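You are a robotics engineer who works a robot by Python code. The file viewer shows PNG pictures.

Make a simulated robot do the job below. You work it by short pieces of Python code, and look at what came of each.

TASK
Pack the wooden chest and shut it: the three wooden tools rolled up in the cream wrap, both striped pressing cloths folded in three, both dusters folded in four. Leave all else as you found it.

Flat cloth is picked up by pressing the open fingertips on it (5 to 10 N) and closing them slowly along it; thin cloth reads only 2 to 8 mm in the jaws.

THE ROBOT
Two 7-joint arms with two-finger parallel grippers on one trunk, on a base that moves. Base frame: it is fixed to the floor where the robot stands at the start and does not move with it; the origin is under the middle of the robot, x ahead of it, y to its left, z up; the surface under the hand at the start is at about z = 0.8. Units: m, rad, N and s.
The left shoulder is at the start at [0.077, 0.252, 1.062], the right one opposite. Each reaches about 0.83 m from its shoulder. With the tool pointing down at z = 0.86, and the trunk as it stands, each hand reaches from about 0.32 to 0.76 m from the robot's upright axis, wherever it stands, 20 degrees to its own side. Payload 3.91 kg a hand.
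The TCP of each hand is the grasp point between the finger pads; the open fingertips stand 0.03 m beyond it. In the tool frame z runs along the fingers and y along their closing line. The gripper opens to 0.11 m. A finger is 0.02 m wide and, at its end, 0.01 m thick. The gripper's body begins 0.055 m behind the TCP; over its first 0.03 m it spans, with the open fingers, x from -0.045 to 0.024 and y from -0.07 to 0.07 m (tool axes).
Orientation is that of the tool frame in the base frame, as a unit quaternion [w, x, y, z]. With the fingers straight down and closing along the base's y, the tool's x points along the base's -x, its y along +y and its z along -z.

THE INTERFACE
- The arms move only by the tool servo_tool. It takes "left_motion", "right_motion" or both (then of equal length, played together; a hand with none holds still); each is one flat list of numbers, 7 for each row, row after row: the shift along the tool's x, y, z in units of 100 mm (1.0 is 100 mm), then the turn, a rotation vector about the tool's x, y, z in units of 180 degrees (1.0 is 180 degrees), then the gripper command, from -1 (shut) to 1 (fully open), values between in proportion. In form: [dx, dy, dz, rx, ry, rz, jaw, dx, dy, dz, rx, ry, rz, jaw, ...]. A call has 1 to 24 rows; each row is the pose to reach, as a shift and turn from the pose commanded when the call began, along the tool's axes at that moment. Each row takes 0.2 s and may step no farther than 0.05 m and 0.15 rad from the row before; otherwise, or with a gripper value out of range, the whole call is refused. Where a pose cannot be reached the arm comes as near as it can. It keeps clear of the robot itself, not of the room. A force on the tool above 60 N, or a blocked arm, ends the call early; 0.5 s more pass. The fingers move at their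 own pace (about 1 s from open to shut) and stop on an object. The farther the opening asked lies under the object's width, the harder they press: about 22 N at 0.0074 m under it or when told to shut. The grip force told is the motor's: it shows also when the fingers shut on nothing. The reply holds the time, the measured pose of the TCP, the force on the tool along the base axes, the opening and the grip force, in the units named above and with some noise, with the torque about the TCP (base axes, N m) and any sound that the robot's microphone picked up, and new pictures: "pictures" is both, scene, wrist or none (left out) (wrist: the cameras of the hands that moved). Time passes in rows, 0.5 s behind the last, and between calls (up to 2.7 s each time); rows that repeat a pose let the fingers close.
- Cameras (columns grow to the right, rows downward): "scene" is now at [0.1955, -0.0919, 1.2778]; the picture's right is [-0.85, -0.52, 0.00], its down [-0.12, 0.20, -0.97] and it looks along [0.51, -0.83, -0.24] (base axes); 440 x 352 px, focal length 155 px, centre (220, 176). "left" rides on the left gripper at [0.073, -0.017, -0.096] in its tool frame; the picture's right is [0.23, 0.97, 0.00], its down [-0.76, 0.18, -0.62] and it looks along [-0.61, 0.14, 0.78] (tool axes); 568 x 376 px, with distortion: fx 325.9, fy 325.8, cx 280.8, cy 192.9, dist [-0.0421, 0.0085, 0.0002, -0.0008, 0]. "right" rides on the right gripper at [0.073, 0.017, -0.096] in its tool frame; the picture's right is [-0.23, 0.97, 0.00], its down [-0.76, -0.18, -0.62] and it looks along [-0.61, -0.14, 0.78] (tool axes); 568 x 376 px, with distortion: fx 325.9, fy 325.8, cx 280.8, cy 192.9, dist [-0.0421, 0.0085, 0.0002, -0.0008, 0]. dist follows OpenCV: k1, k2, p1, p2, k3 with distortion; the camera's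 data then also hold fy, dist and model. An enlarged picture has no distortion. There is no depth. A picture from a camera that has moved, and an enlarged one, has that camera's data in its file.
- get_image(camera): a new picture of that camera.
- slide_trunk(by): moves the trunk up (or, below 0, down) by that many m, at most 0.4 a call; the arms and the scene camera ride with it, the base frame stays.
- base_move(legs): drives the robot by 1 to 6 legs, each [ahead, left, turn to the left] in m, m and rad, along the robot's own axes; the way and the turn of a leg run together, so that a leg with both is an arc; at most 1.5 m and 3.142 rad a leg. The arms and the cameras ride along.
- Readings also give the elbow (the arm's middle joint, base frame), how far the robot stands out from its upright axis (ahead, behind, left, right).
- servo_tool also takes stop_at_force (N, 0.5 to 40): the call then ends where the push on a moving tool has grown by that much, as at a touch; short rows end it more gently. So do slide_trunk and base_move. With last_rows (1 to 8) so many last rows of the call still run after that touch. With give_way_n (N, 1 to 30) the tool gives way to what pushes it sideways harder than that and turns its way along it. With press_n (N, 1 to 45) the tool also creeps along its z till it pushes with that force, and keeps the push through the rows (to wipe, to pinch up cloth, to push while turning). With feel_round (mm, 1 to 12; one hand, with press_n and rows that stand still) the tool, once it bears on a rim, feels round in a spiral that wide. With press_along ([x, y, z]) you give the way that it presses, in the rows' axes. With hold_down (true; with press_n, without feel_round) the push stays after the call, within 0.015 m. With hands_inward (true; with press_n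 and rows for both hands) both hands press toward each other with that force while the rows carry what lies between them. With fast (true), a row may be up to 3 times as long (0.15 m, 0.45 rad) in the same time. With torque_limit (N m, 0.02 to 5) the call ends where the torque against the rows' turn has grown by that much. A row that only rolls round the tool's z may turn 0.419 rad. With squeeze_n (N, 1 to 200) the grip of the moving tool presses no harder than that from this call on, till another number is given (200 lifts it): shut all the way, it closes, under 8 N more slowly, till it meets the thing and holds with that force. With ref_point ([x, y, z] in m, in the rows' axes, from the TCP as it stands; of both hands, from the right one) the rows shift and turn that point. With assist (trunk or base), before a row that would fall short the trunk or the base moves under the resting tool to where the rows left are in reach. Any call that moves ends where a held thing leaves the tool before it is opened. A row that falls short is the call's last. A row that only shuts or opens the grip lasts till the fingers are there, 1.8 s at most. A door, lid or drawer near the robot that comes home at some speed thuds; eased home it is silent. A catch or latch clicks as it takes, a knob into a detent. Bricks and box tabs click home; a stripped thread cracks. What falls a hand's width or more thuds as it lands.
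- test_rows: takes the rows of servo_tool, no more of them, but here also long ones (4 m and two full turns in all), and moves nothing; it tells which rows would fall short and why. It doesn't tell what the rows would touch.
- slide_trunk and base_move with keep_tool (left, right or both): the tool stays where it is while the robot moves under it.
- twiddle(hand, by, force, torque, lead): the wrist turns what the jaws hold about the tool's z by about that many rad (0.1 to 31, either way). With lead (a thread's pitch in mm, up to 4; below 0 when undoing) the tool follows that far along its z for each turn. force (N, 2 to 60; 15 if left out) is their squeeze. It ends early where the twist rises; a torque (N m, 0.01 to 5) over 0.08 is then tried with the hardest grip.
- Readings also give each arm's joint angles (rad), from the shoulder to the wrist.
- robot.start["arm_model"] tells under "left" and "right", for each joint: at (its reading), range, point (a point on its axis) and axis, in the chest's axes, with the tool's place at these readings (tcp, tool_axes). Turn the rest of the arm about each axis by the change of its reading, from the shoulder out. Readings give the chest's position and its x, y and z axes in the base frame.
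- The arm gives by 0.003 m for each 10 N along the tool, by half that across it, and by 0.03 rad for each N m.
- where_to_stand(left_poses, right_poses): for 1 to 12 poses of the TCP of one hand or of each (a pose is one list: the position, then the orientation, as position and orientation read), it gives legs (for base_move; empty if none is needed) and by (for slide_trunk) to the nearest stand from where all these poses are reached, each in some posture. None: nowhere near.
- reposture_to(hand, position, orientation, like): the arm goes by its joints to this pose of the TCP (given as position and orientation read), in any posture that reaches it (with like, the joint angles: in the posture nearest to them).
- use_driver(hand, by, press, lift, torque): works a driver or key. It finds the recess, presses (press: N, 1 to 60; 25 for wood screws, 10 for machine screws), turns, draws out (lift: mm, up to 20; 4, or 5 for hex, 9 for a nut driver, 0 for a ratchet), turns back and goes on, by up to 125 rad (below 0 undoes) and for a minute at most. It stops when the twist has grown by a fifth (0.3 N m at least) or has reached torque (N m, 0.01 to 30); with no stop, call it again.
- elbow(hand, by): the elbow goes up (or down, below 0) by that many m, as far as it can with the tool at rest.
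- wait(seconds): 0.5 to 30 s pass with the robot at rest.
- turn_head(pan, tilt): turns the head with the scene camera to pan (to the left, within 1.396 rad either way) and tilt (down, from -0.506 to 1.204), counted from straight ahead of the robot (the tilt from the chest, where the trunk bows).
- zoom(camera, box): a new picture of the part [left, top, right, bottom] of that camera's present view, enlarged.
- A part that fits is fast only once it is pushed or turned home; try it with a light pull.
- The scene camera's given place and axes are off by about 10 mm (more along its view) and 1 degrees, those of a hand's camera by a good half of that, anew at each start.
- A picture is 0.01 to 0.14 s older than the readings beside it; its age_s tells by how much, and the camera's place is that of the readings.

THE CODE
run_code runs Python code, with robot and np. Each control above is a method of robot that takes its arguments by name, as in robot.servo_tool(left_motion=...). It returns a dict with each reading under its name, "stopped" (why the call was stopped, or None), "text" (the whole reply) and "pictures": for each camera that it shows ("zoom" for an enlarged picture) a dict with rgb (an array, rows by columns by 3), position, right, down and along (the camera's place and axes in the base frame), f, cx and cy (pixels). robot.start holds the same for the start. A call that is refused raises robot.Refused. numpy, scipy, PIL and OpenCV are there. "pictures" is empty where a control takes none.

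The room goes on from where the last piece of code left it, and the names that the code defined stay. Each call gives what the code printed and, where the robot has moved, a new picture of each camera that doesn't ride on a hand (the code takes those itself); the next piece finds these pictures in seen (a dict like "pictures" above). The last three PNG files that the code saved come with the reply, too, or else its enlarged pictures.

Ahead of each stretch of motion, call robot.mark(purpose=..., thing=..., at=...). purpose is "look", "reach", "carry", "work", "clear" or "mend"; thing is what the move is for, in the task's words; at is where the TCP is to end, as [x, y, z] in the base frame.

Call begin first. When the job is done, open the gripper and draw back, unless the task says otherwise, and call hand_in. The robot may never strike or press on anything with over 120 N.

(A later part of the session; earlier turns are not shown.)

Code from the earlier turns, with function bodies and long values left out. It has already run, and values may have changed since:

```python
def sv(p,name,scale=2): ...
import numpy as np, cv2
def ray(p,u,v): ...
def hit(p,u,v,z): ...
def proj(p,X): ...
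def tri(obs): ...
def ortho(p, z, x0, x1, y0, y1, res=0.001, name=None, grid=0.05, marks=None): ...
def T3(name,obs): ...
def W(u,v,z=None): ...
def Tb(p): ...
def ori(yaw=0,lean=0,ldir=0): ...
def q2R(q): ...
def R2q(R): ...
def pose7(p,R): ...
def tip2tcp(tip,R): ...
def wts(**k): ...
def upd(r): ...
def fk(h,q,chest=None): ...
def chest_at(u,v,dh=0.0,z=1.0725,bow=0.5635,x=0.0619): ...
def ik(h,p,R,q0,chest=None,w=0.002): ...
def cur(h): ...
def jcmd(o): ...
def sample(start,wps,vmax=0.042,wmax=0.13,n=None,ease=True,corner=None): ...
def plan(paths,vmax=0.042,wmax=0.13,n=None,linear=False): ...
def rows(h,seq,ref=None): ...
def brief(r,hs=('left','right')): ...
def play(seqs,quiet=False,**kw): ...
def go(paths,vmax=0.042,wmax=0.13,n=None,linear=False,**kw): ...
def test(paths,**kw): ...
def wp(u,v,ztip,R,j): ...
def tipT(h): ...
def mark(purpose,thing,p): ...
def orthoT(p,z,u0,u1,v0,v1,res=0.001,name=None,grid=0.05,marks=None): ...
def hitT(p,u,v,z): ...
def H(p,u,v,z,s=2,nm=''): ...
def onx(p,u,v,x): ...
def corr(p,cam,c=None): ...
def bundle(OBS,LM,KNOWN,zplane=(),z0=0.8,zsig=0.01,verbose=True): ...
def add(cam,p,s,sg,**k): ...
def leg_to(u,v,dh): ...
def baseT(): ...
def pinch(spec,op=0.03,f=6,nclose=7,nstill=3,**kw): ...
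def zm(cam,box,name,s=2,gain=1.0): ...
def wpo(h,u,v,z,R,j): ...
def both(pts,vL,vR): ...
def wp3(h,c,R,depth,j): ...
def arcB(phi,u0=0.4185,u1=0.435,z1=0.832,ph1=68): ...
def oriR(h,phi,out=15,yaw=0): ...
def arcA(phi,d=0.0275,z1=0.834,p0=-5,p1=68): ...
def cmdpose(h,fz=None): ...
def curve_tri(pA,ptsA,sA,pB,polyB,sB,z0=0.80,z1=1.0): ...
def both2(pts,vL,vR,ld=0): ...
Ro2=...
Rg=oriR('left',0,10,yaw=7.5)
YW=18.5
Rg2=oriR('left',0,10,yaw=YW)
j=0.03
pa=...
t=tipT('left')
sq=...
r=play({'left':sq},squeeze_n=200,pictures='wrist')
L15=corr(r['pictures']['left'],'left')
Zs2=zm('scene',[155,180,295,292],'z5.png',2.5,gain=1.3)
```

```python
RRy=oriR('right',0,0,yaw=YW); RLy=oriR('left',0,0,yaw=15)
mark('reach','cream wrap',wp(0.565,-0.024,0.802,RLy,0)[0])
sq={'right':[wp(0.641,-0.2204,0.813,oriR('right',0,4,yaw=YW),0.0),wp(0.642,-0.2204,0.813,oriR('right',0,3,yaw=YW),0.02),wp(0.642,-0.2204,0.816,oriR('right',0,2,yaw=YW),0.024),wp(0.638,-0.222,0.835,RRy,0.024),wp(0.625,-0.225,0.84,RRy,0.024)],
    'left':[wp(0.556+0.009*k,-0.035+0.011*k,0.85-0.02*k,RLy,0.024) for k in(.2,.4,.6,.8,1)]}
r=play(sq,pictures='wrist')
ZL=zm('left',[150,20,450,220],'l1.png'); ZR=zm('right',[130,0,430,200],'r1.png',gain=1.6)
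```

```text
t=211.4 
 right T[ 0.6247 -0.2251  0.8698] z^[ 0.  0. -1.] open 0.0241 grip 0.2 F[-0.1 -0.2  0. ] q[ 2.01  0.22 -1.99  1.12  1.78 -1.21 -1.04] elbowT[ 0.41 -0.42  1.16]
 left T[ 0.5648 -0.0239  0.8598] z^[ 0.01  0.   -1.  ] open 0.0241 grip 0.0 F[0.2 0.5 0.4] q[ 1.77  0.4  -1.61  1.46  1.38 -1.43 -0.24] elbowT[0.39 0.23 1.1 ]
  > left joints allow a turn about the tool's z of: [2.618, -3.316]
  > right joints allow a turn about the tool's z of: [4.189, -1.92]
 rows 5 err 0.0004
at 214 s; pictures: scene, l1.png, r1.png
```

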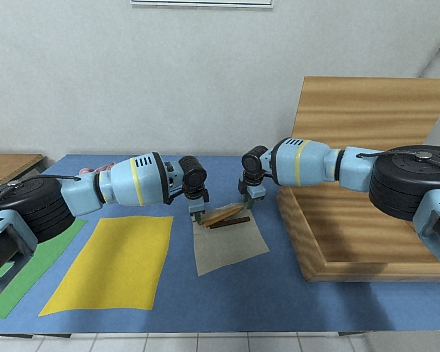

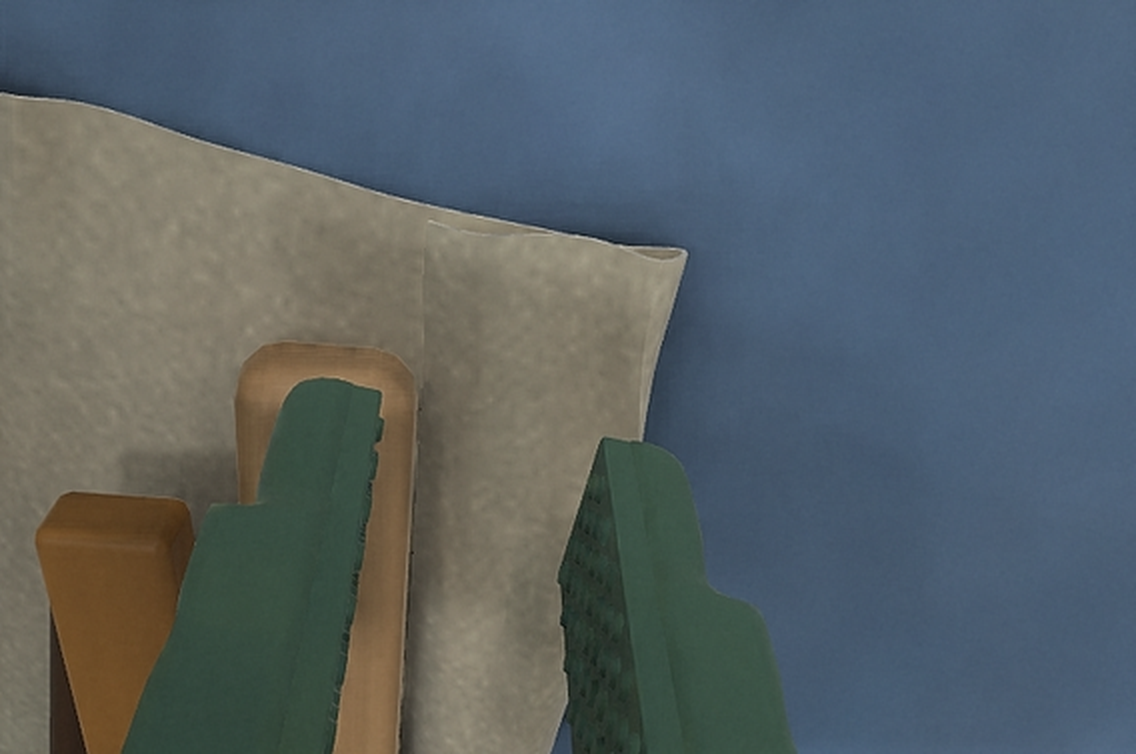

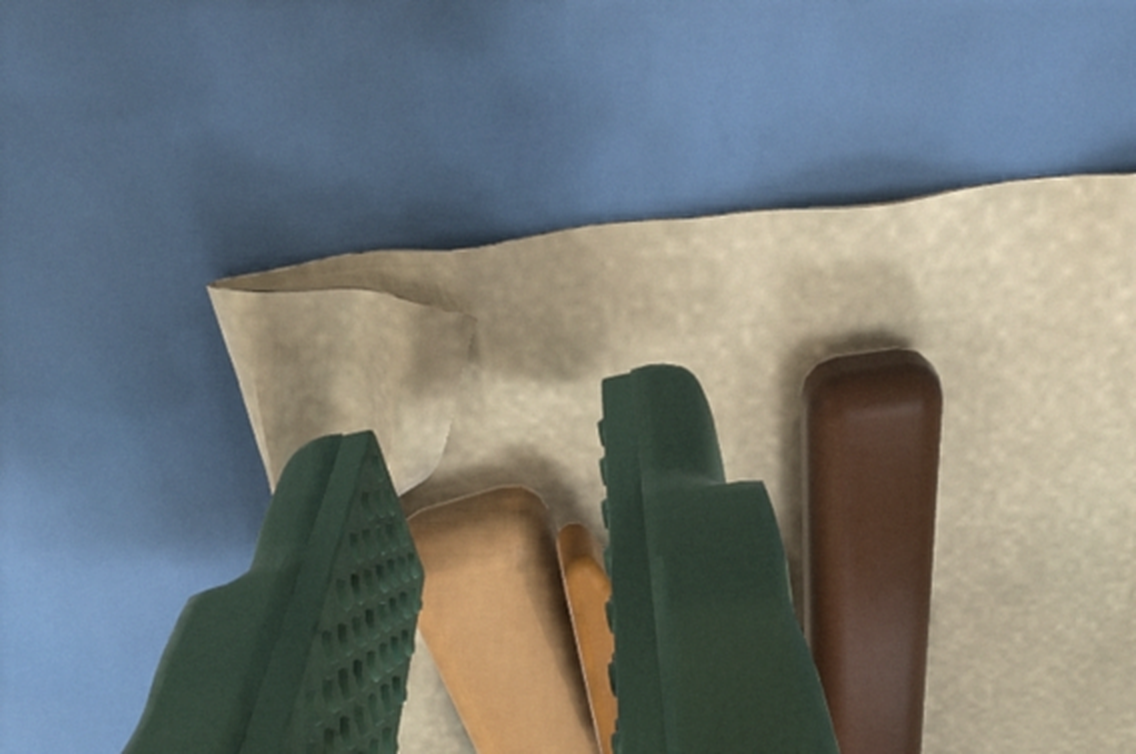

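```python
Zs2=zm('scene',[185,190,265,254],'z5.png',2.5,gain=1.3)
orthoT(Zs2,0.81,0.44,0.66,-0.28,0.02,res=0.0003,name='o.png',grid=0.02)
```

```text
at 217 s; pictures: z5.png, o.png
```

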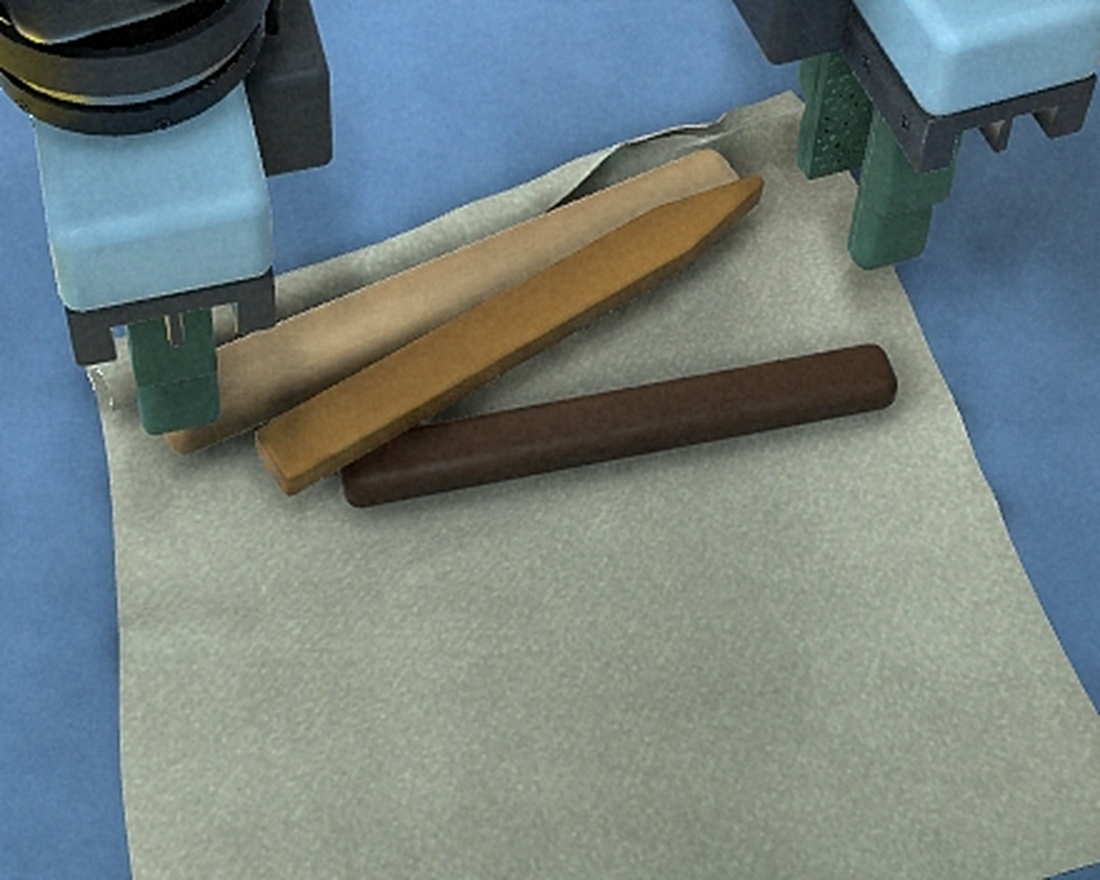

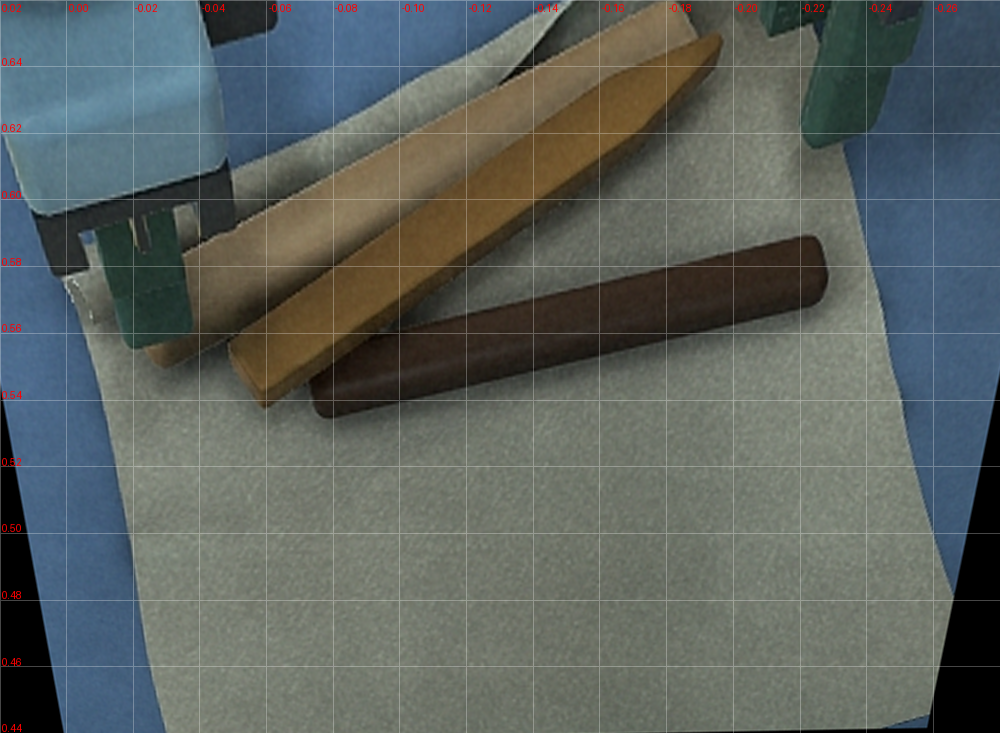

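```python
Zs2=zm('scene',[180,180,270,252],'z5.png',2.5,gain=1.3)
orthoT(Zs2,0.81,0.48,0.72,-0.28,0.02,res=0.0003,name='o.png',grid=0.02)
```

```text
at 217 s; pictures: z5.png, o.png
```

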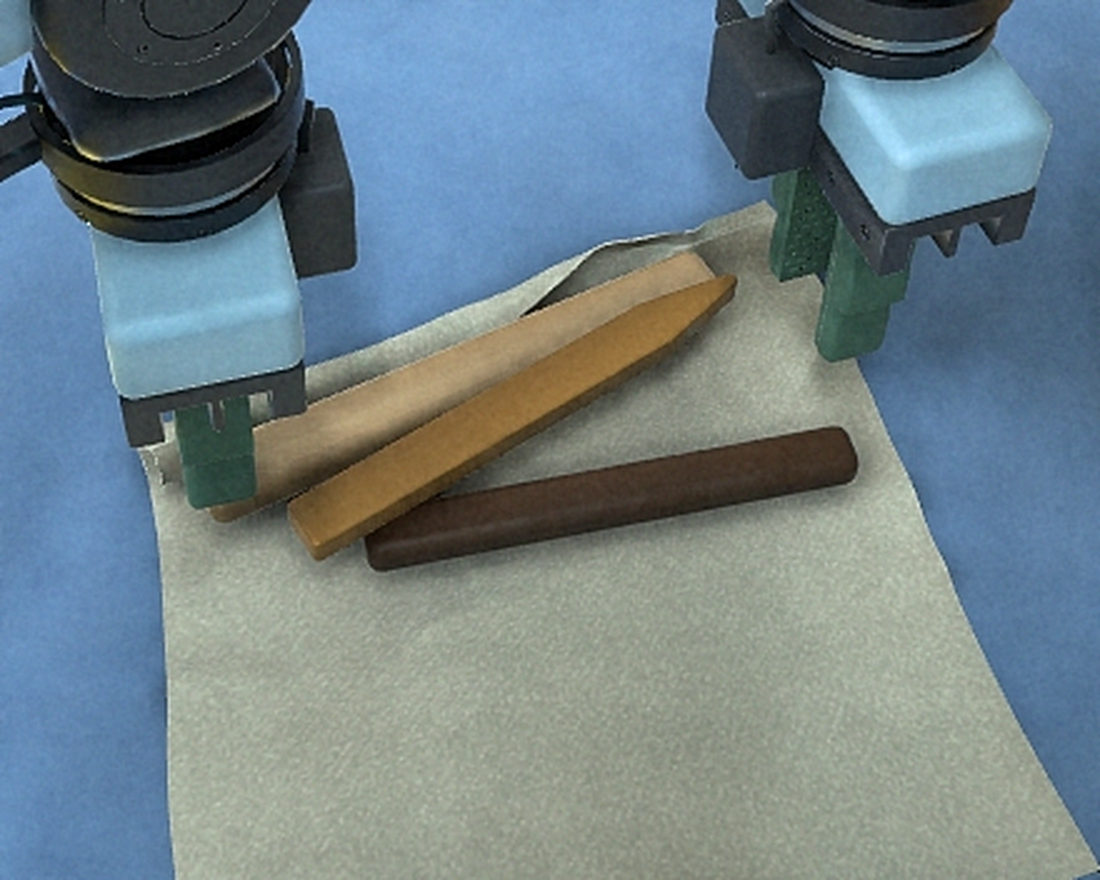

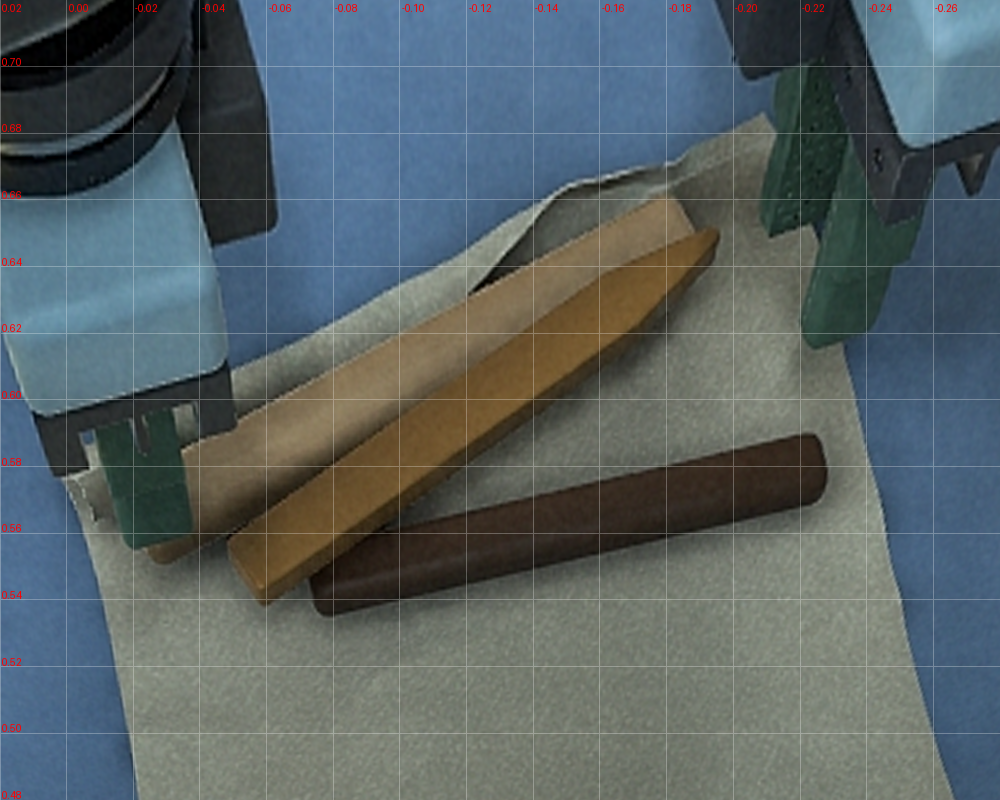

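```python
Ro=ori(-90+35)
mark('mend','orange wooden tool',wp(0.56,-0.08,0.816,Ro,0)[0])
r=go({'left':[wp(0.558,-0.04,0.85,ori(-68),0.03),wp(0.557,-0.075,0.85,Ro,0.034)],'right':[wp(0.625,-0.24,0.86,RRy,0.024),wp(0.62,-0.255,0.875,RRy,0.024)]},pictures='wrist')
ZL=zm('left',[150,20,450,270],'l1.png'); ZR=zm('right',[130,40,430,240],'r1.png',gain=1.6); Zs2=zm('scene',[180,180,270,252],'z5.png',2.5,gain=1.3)
```

```text
t=218.6 
 left T[ 0.5579 -0.0743  0.8798] z^[-0.01  0.   -1.  ] open 0.0342 grip 0.0 F[ 0.8  0.8 -0.6] q[ 1.78  0.28 -1.56  1.4   1.39 -1.5   0.18] elbowT[0.4  0.19 1.1 ]
 right T[ 0.6199 -0.2547  0.9049] z^[-0.  0. -1.] open 0.0241 grip 0.1 F[ 0.2 -0.3  0.1] q[ 2.09  0.32 -2.    1.23  1.81 -1.24 -1.04] elbowT[ 0.41 -0.46  1.19]
  > left joints allow a turn about the tool's z of: [3.142, -2.793]
  > right joints allow a turn about the tool's z of: [4.189, -1.92]
 rows 3 err 0.0011
at 219 s; pictures: scene, l1.png, r1.png, z5.png
```

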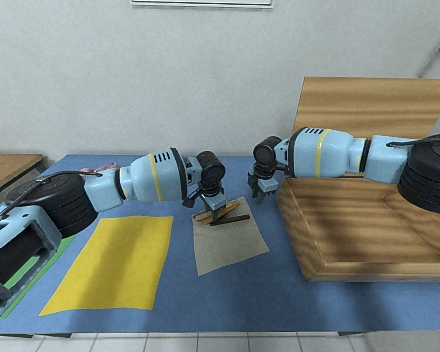

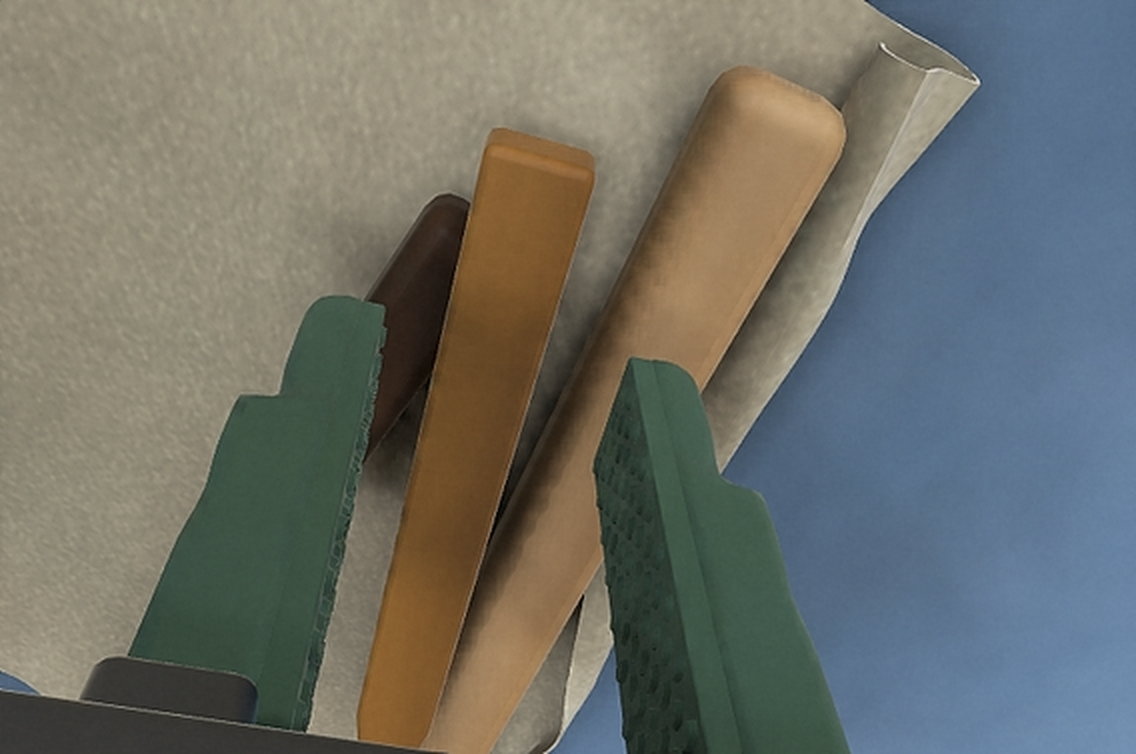

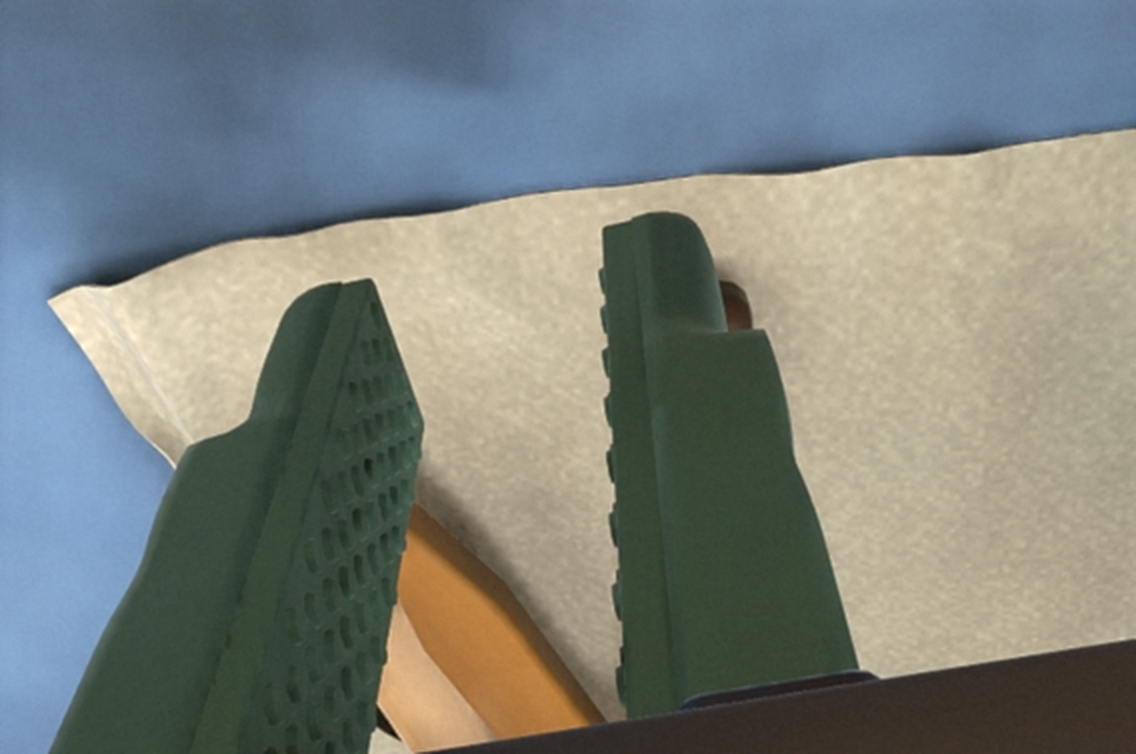

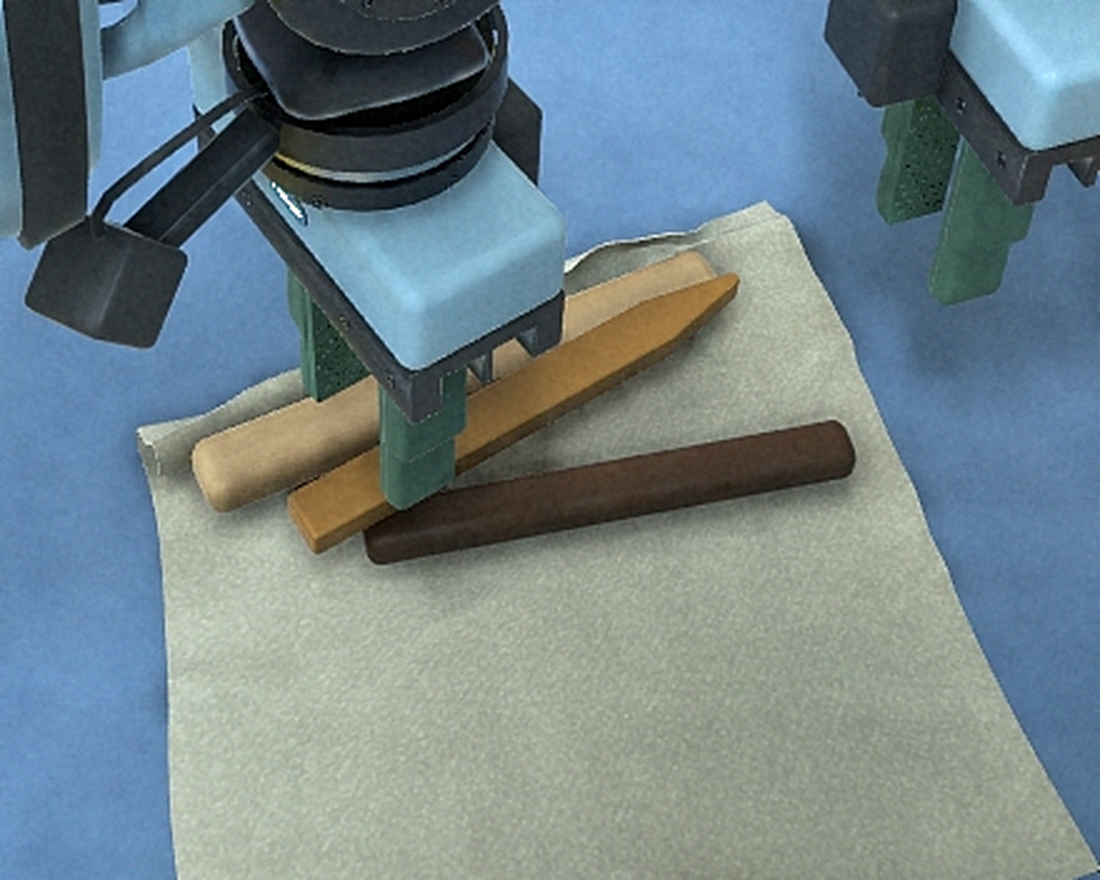

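```python
PS=corr(robot.get_image(camera='scene')['pictures']['scene'],'scene')
PL=corr(robot.get_image(camera='left')['pictures']['left'],'left')
PR=corr(robot.get_image(camera='right')['pictures']['right'],'right')
sv(PS,'s.png',2.5); sv(PL,'l.png',2); sv(PR,'r.png',2)
print(tipT('left'),tipT('right'))
```

```text
[ 0.55766167 -0.07425607  0.84980096] [ 0.61990279 -0.25457784  0.87490012]
at 219 s; pictures: s.png, l.png, r.png
```

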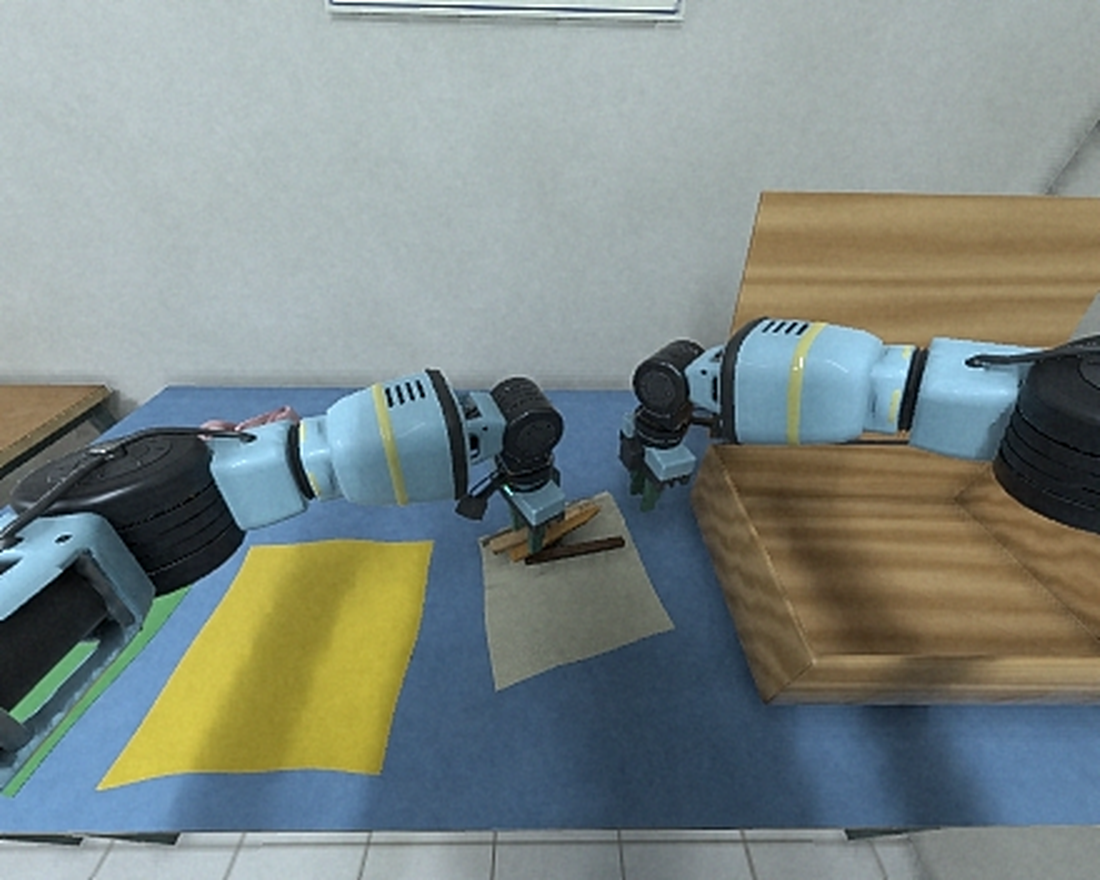

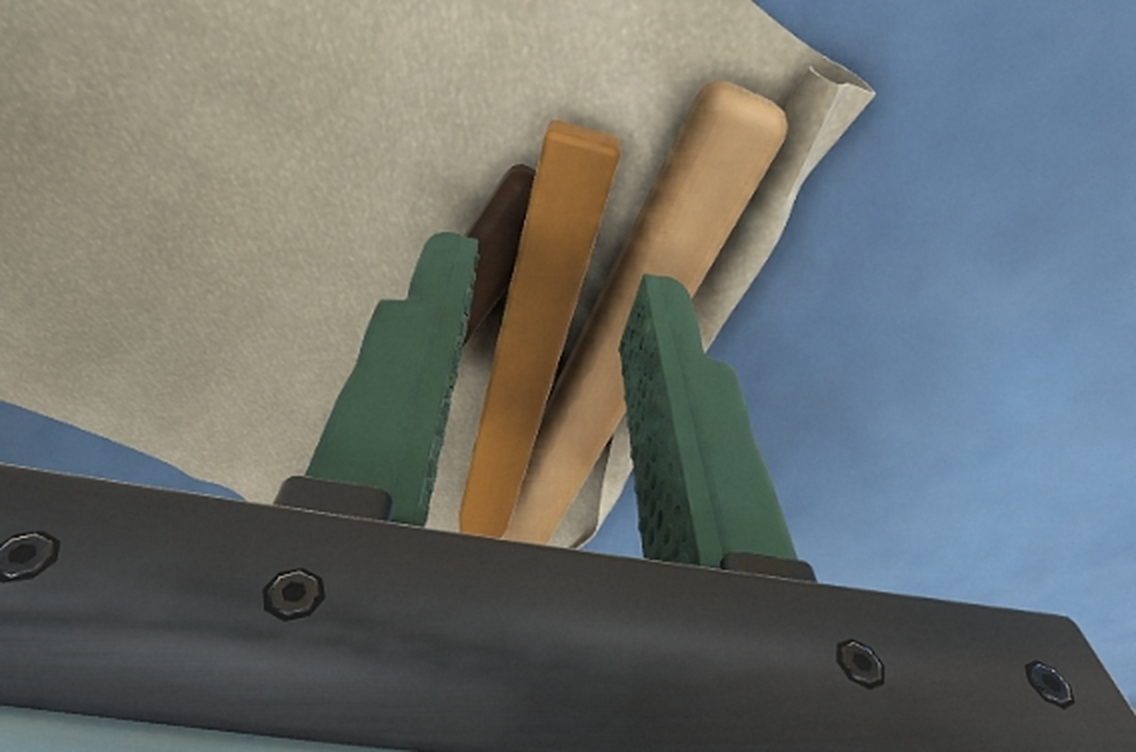

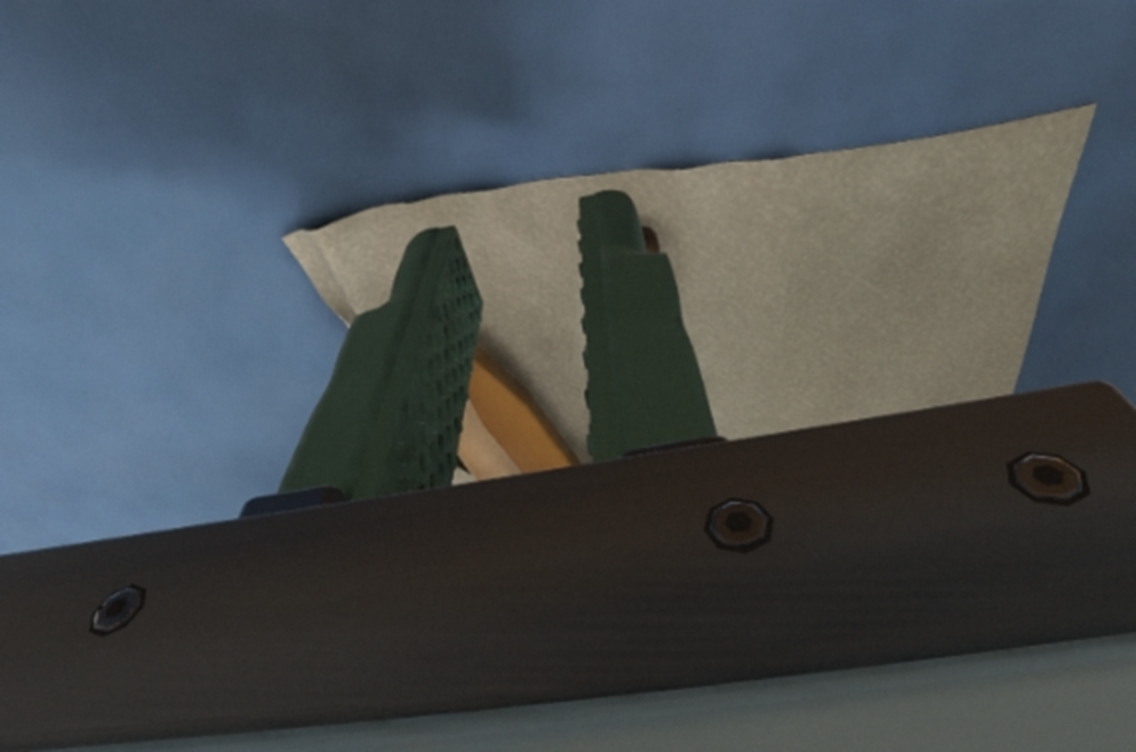

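```python
for nm,px,z in [('or top L',(553,122),0.823),('or top R',(618,138),0.823),('or low L',(462,520),0.813),('or low R',(507,530),0.813),('pale end L',(705,88),0.815),('pale end R',(787,118),0.815),('pale low R',(548,543),0.812),('dark end',(520,166),0.813),('dark edge',(475,240),0.81),('fold corner',(873,93),0.803),('curl end',(810,68),0.81)]:
    H(PL,px[0],px[1],z,2,nm)
Zs=zm('scene',[175,180,285,285],'zs.png',2)
orthoT(PL,0.815,0.48,0.70,-0.25,0.05,res=0.0003,name='o.png',grid=0.02);
```

```text
or top L [ 0.5363 -0.0551  0.823 ]
or top R [ 0.5488 -0.0464  0.823 ]
or low L [ 0.6222 -0.1802  0.813 ]
or low R [ 0.6376 -0.1716  0.813 ]
pale end L [ 0.5556 -0.0253  0.815 ]
pale end R [ 0.574  -0.0145  0.815 ]
pale low R [ 0.6546 -0.166   0.812 ]
dark end [ 0.5407 -0.0705  0.813 ]
dark edge [ 0.5478 -0.0948  0.81  ]
fold corner [0.5881 0.0057 0.803 ]
curl end [ 0.5697 -0.0042  0.81  ]
at 219 s; pictures: zs.png, o.png
```

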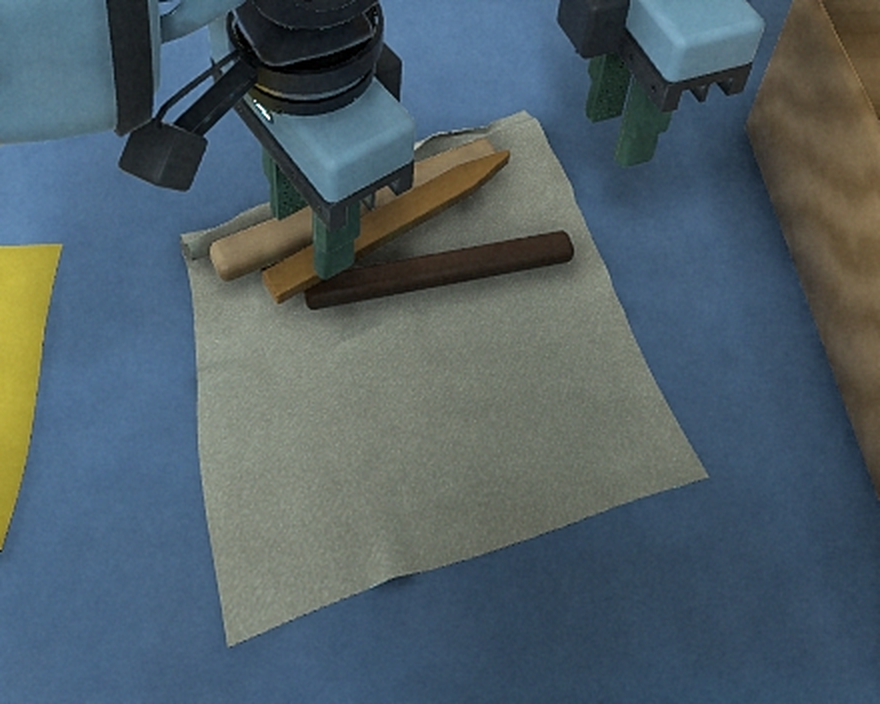

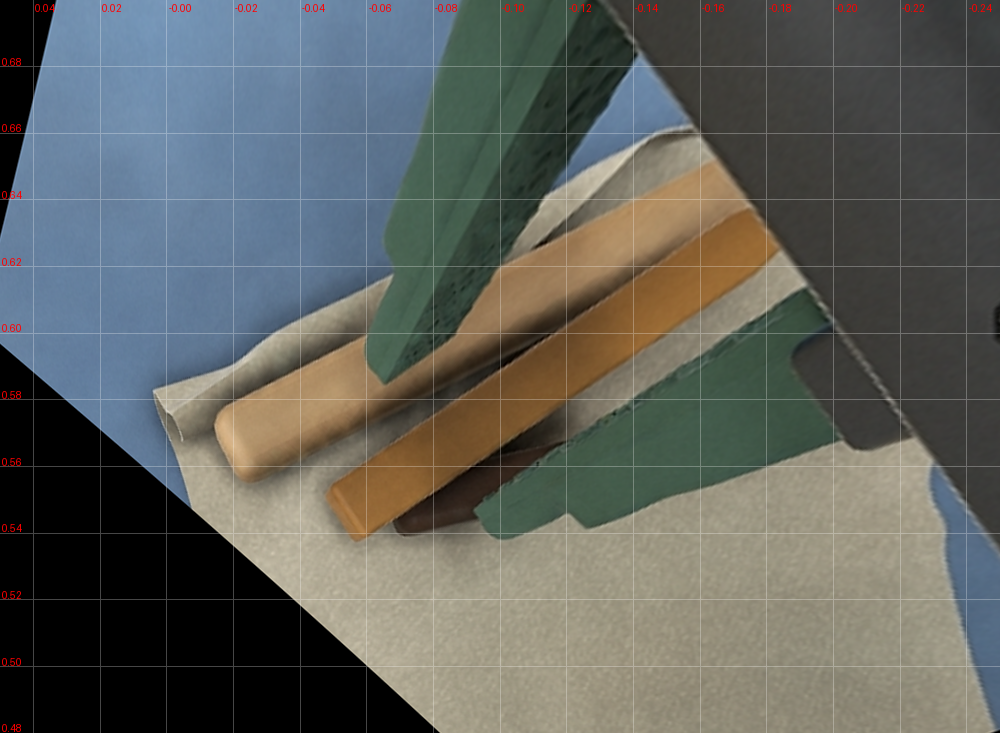

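```python
for a,b in [((553,135),(278,293)),((617,148),(264,270)),((520,170),(309,292))]:
    X,e=tri([(PL,a[0]/2,a[1]/2),(Zs,b[0]/2,b[1]/2)]); print(Tb(X).round(4),np.round(e,4))
ZL=zm('left',[200,20,460,290],'zl.png',2)
```

```text
[ 0.5391 -0.0579  0.8225] [0.0009 0.0009]
[ 0.5507 -0.0488  0.8258] [0.0016 0.0016]
[ 0.543  -0.073   0.8148] [0.0029 0.0029]
at 219 s; pictures: zl.png
```

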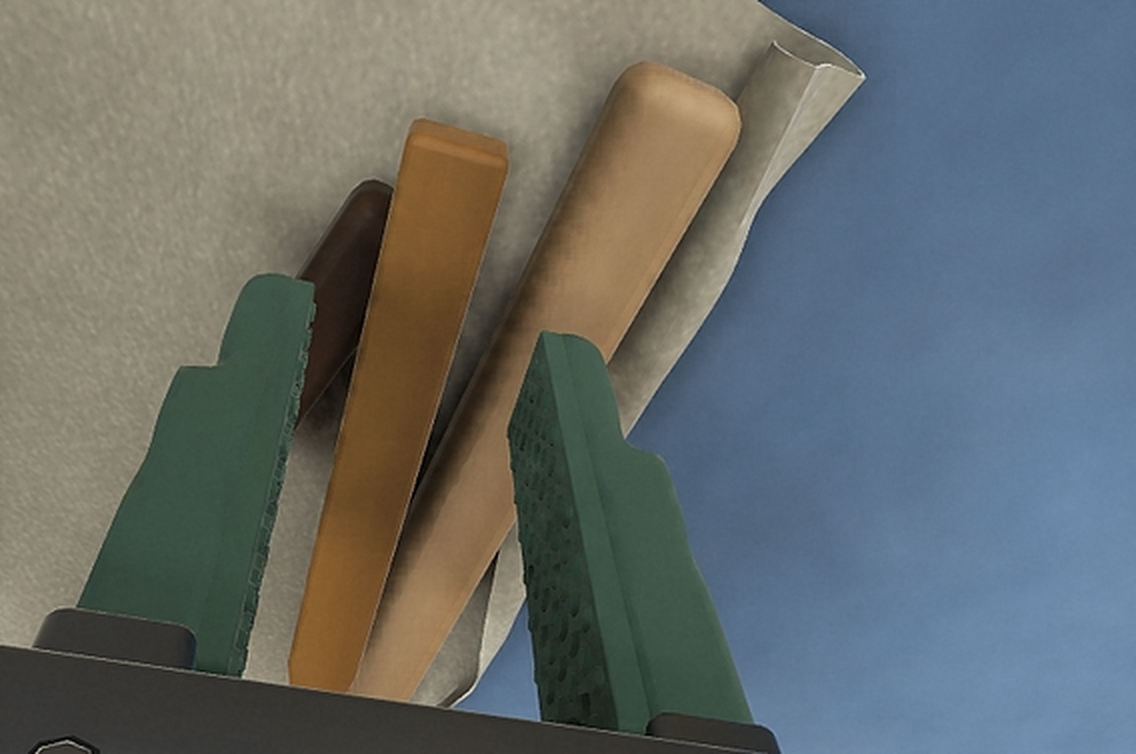

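```python
R1=ori(-55)
mark('reach','orange wooden tool',tip2tcp(W(0.5576,-0.0715,0.8175),R1))
r=go({'left':[wp(0.5576,-0.0715,0.828,R1,0.028)]},vmax=0.02)
r=go({'left':[wp(0.5576,-0.0715,0.8172,R1,0.028)]},vmax=0.005,stop_at_force=2.5)
t=tipT('left'); print(t)
r=play({'left':[wp(t[0],t[1],max(t[2],0.8172),R1,0.0)]*2},squeeze_n=15)
ZL=zm('left',[200,20,460,290],'zl.png',2)
```

```text
t=219.4 
 left T[ 0.5574 -0.0721  0.8581] z^[ 0. -0. -1.] open 0.0281 grip 0.0 F[ 0.8  0.8 -0.6] q[ 1.77  0.28 -1.6   1.4   1.38 -1.44  0.18] elbowT[0.4  0.19 1.09]
  > left joints allow a turn about the tool's z of: [3.142, -3.142]
 rows 2 err 0.0007
t=220.5 
 left T[ 0.5577 -0.0715  0.8473] z^[-0.  0. -1.] open 0.0281 grip 0.0 F[ 0.1 -0.3  0.2] q[ 1.75  0.28 -1.61  1.38  1.36 -1.43  0.17] elbowT[0.4  0.19 1.09]
  > left joints allow a turn about the tool's z of: [3.142, -3.316]
 rows 3 err 0.0001
[ 0.55766833 -0.07140491  0.8173003 ]
t=221.1 
 left T[ 0.5575 -0.0714  0.8474] z^[ 0. -0. -1.] open 0.0173 grip 14.6 F[0.1 0.  0.4] q[ 1.75  0.28 -1.61  1.39  1.36 -1.43  0.17] elbowT[0.4  0.19 1.09]
  > left joints allow a turn about the tool's z of: [3.142, -3.316]
 rows 2 err 0.0002
at 221 s; pictures: scene, zl.png
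```

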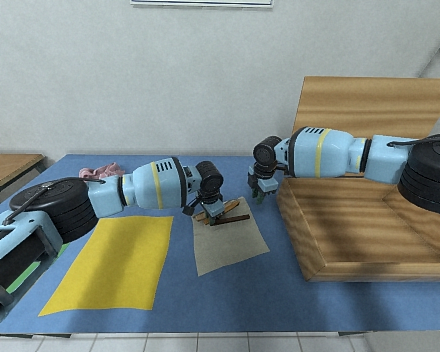

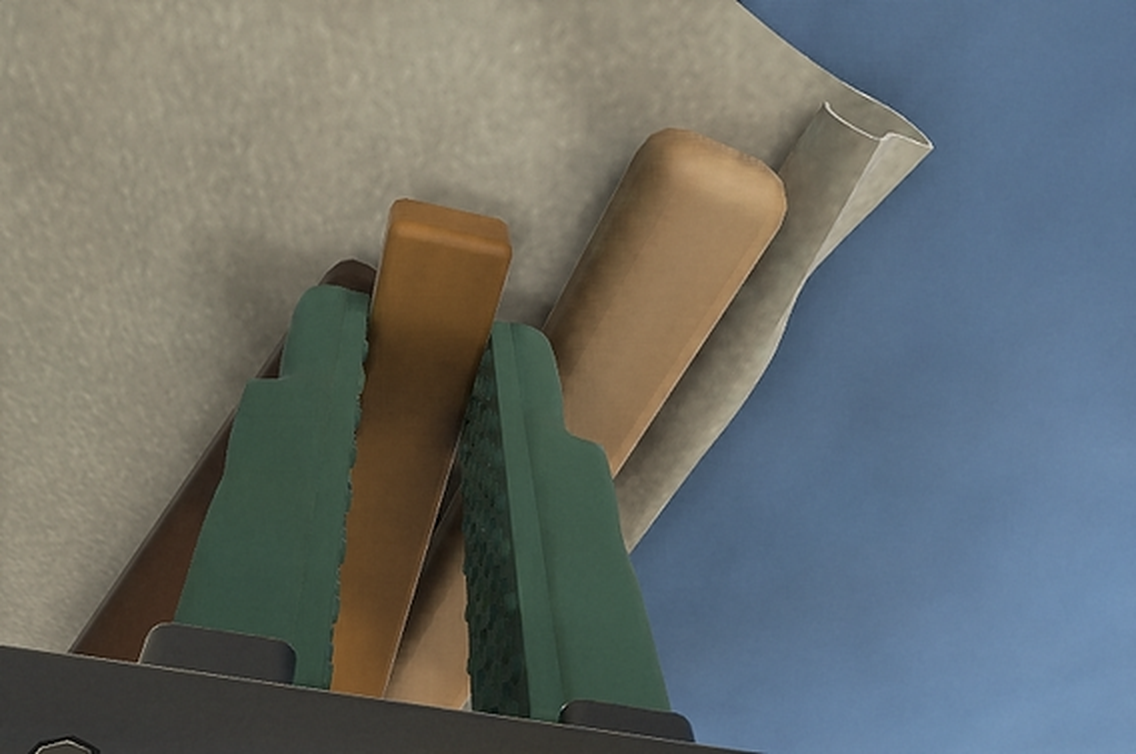

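```python
R2=ori(-62.8,6,117)
mark('carry','orange wooden tool',tip2tcp(W(0.579,-0.0483,0.8205),R2))
r=go({'left':[wp(0.5576,-0.0715,0.832,ori(-55,5,125),0),wp(0.572,-0.056,0.838,ori(-60,6,120),0),wp(0.579,-0.0483,0.829,R2,0)]},vmax=0.012)
ZL=zm('left',[200,20,460,290],'zl.png',2)
Zs=zm('scene',[185,185,265,245],'zs.png',2)
ZR=zm('right',[120,80,400,270],'zr.png',2,1.3)
```

```text
t=222.5 
 left T[ 0.5781 -0.0454  0.8586] z^[ 0.04 -0.09 -0.99] open 0.0173 grip 14.6 F[-0.2 -0.5  0. ] q[ 1.74  0.38 -1.57  1.41  1.37 -1.35 -0.05] elbowT[0.39 0.22 1.09]
  > left joints allow a turn about the tool's z of: [2.967, -3.142]
 rows 5 err 0.0006
at 223 s; pictures: scene, zl.png, zs.png, zr.png
```

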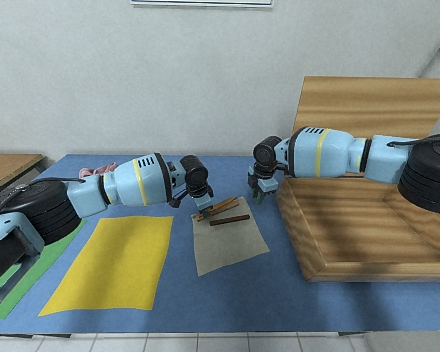

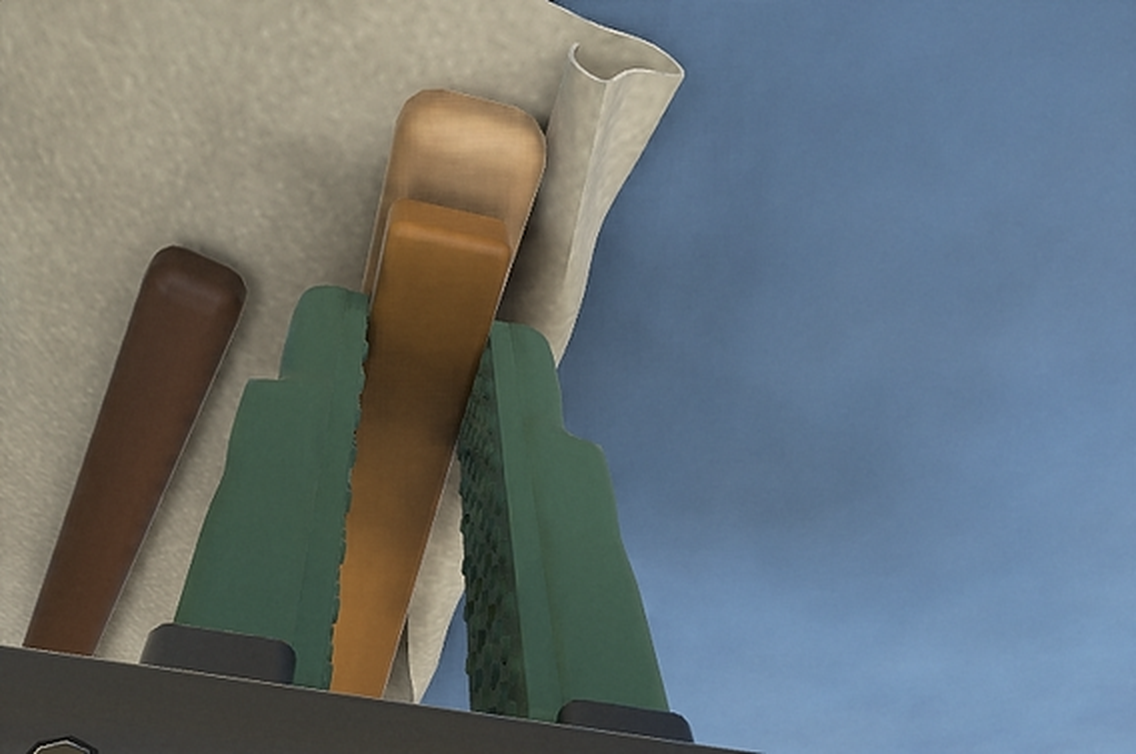

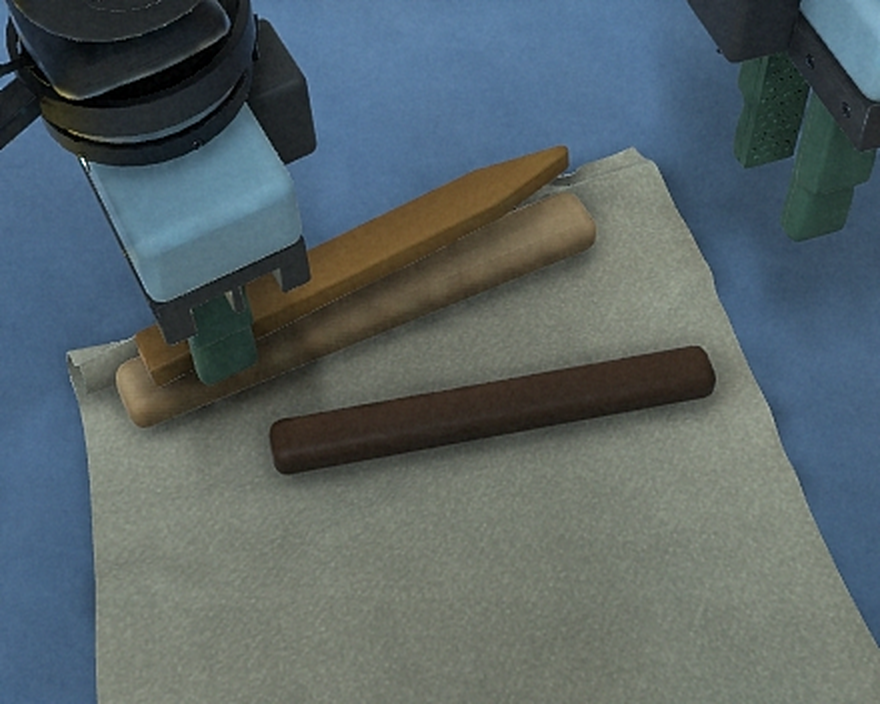

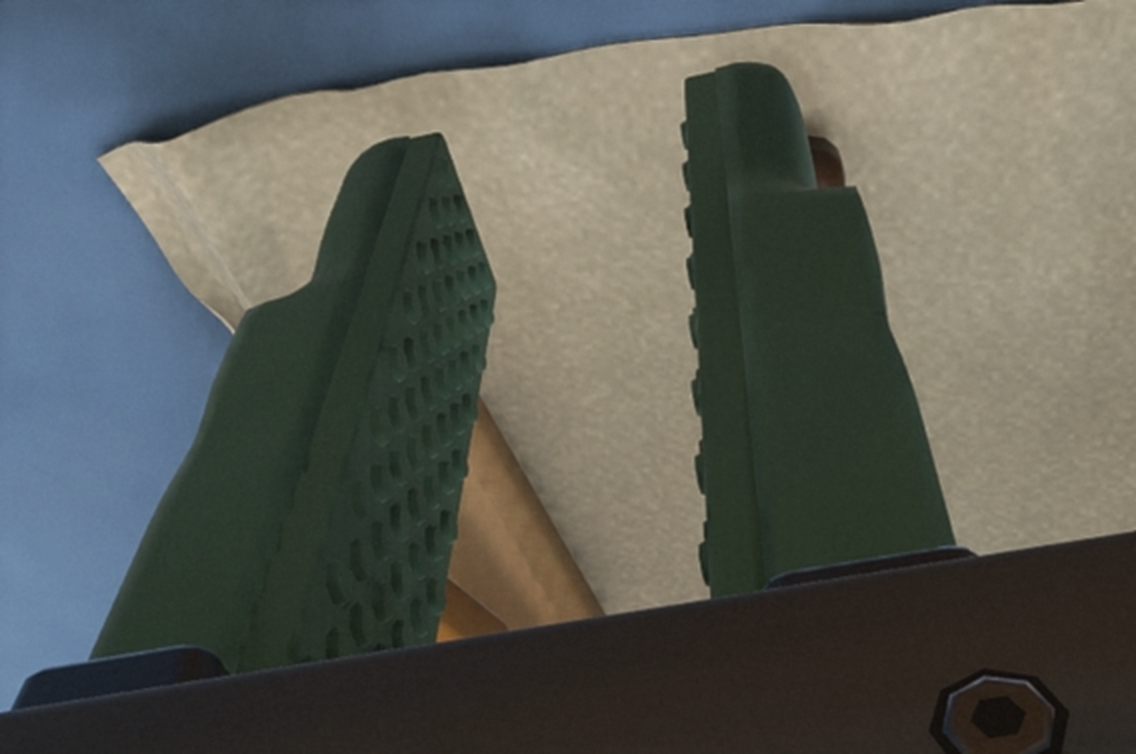

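```python
print('pale');
for px in [(395,135),(363,290),(546,150),(520,240)]: H(ZL,px[0],px[1],0.812)
print('pale right end scene'); H(Zs,580,207,0.817);H(Zs,128,378,0.817); H(Zs,590,240,0.809); H(Zs,147,418,0.809)
print('orange'); 
for z in (0.834,0.838,0.842): H(Zs,567,147,z)
H(Zs,147,347,0.835)
H(ZL,392,222,0.835);H(ZL,508,248,0.835);H(ZL,385,697,0.837)
print('dark'); H(Zs,280,432,0.815); H(Zs,705,358,0.815); H(ZL,195,285,0.815)
```

```text
pale
 [ 0.5583 -0.0282  0.812 ]
 [ 0.5709 -0.0529  0.812 ]
 [ 0.5772 -0.015   0.812 ]
 [ 0.5847 -0.0284  0.812 ]
pale right end scene
 [ 0.6493 -0.1841  0.817 ]
 [ 0.5695 -0.0209  0.817 ]
 [ 0.6398 -0.188   0.809 ]
 [ 0.5589 -0.0282  0.809 ]
orange
 [ 0.6646 -0.1787  0.834 ]
 [ 0.661  -0.1781  0.838 ]
 [ 0.6575 -0.1776  0.842 ]
 [ 0.57   -0.0289  0.835 ]
 [ 0.5604 -0.0292  0.835 ]
 [ 0.5748 -0.0219  0.835 ]
 [ 0.6293 -0.1188  0.837 ]
dark
 [ 0.5507 -0.0749  0.815 ]
 [ 0.5837 -0.2239  0.815 ]
 [ 0.5479 -0.0692  0.815 ]
at 223 s; pictures: none, as the robot has not moved
```

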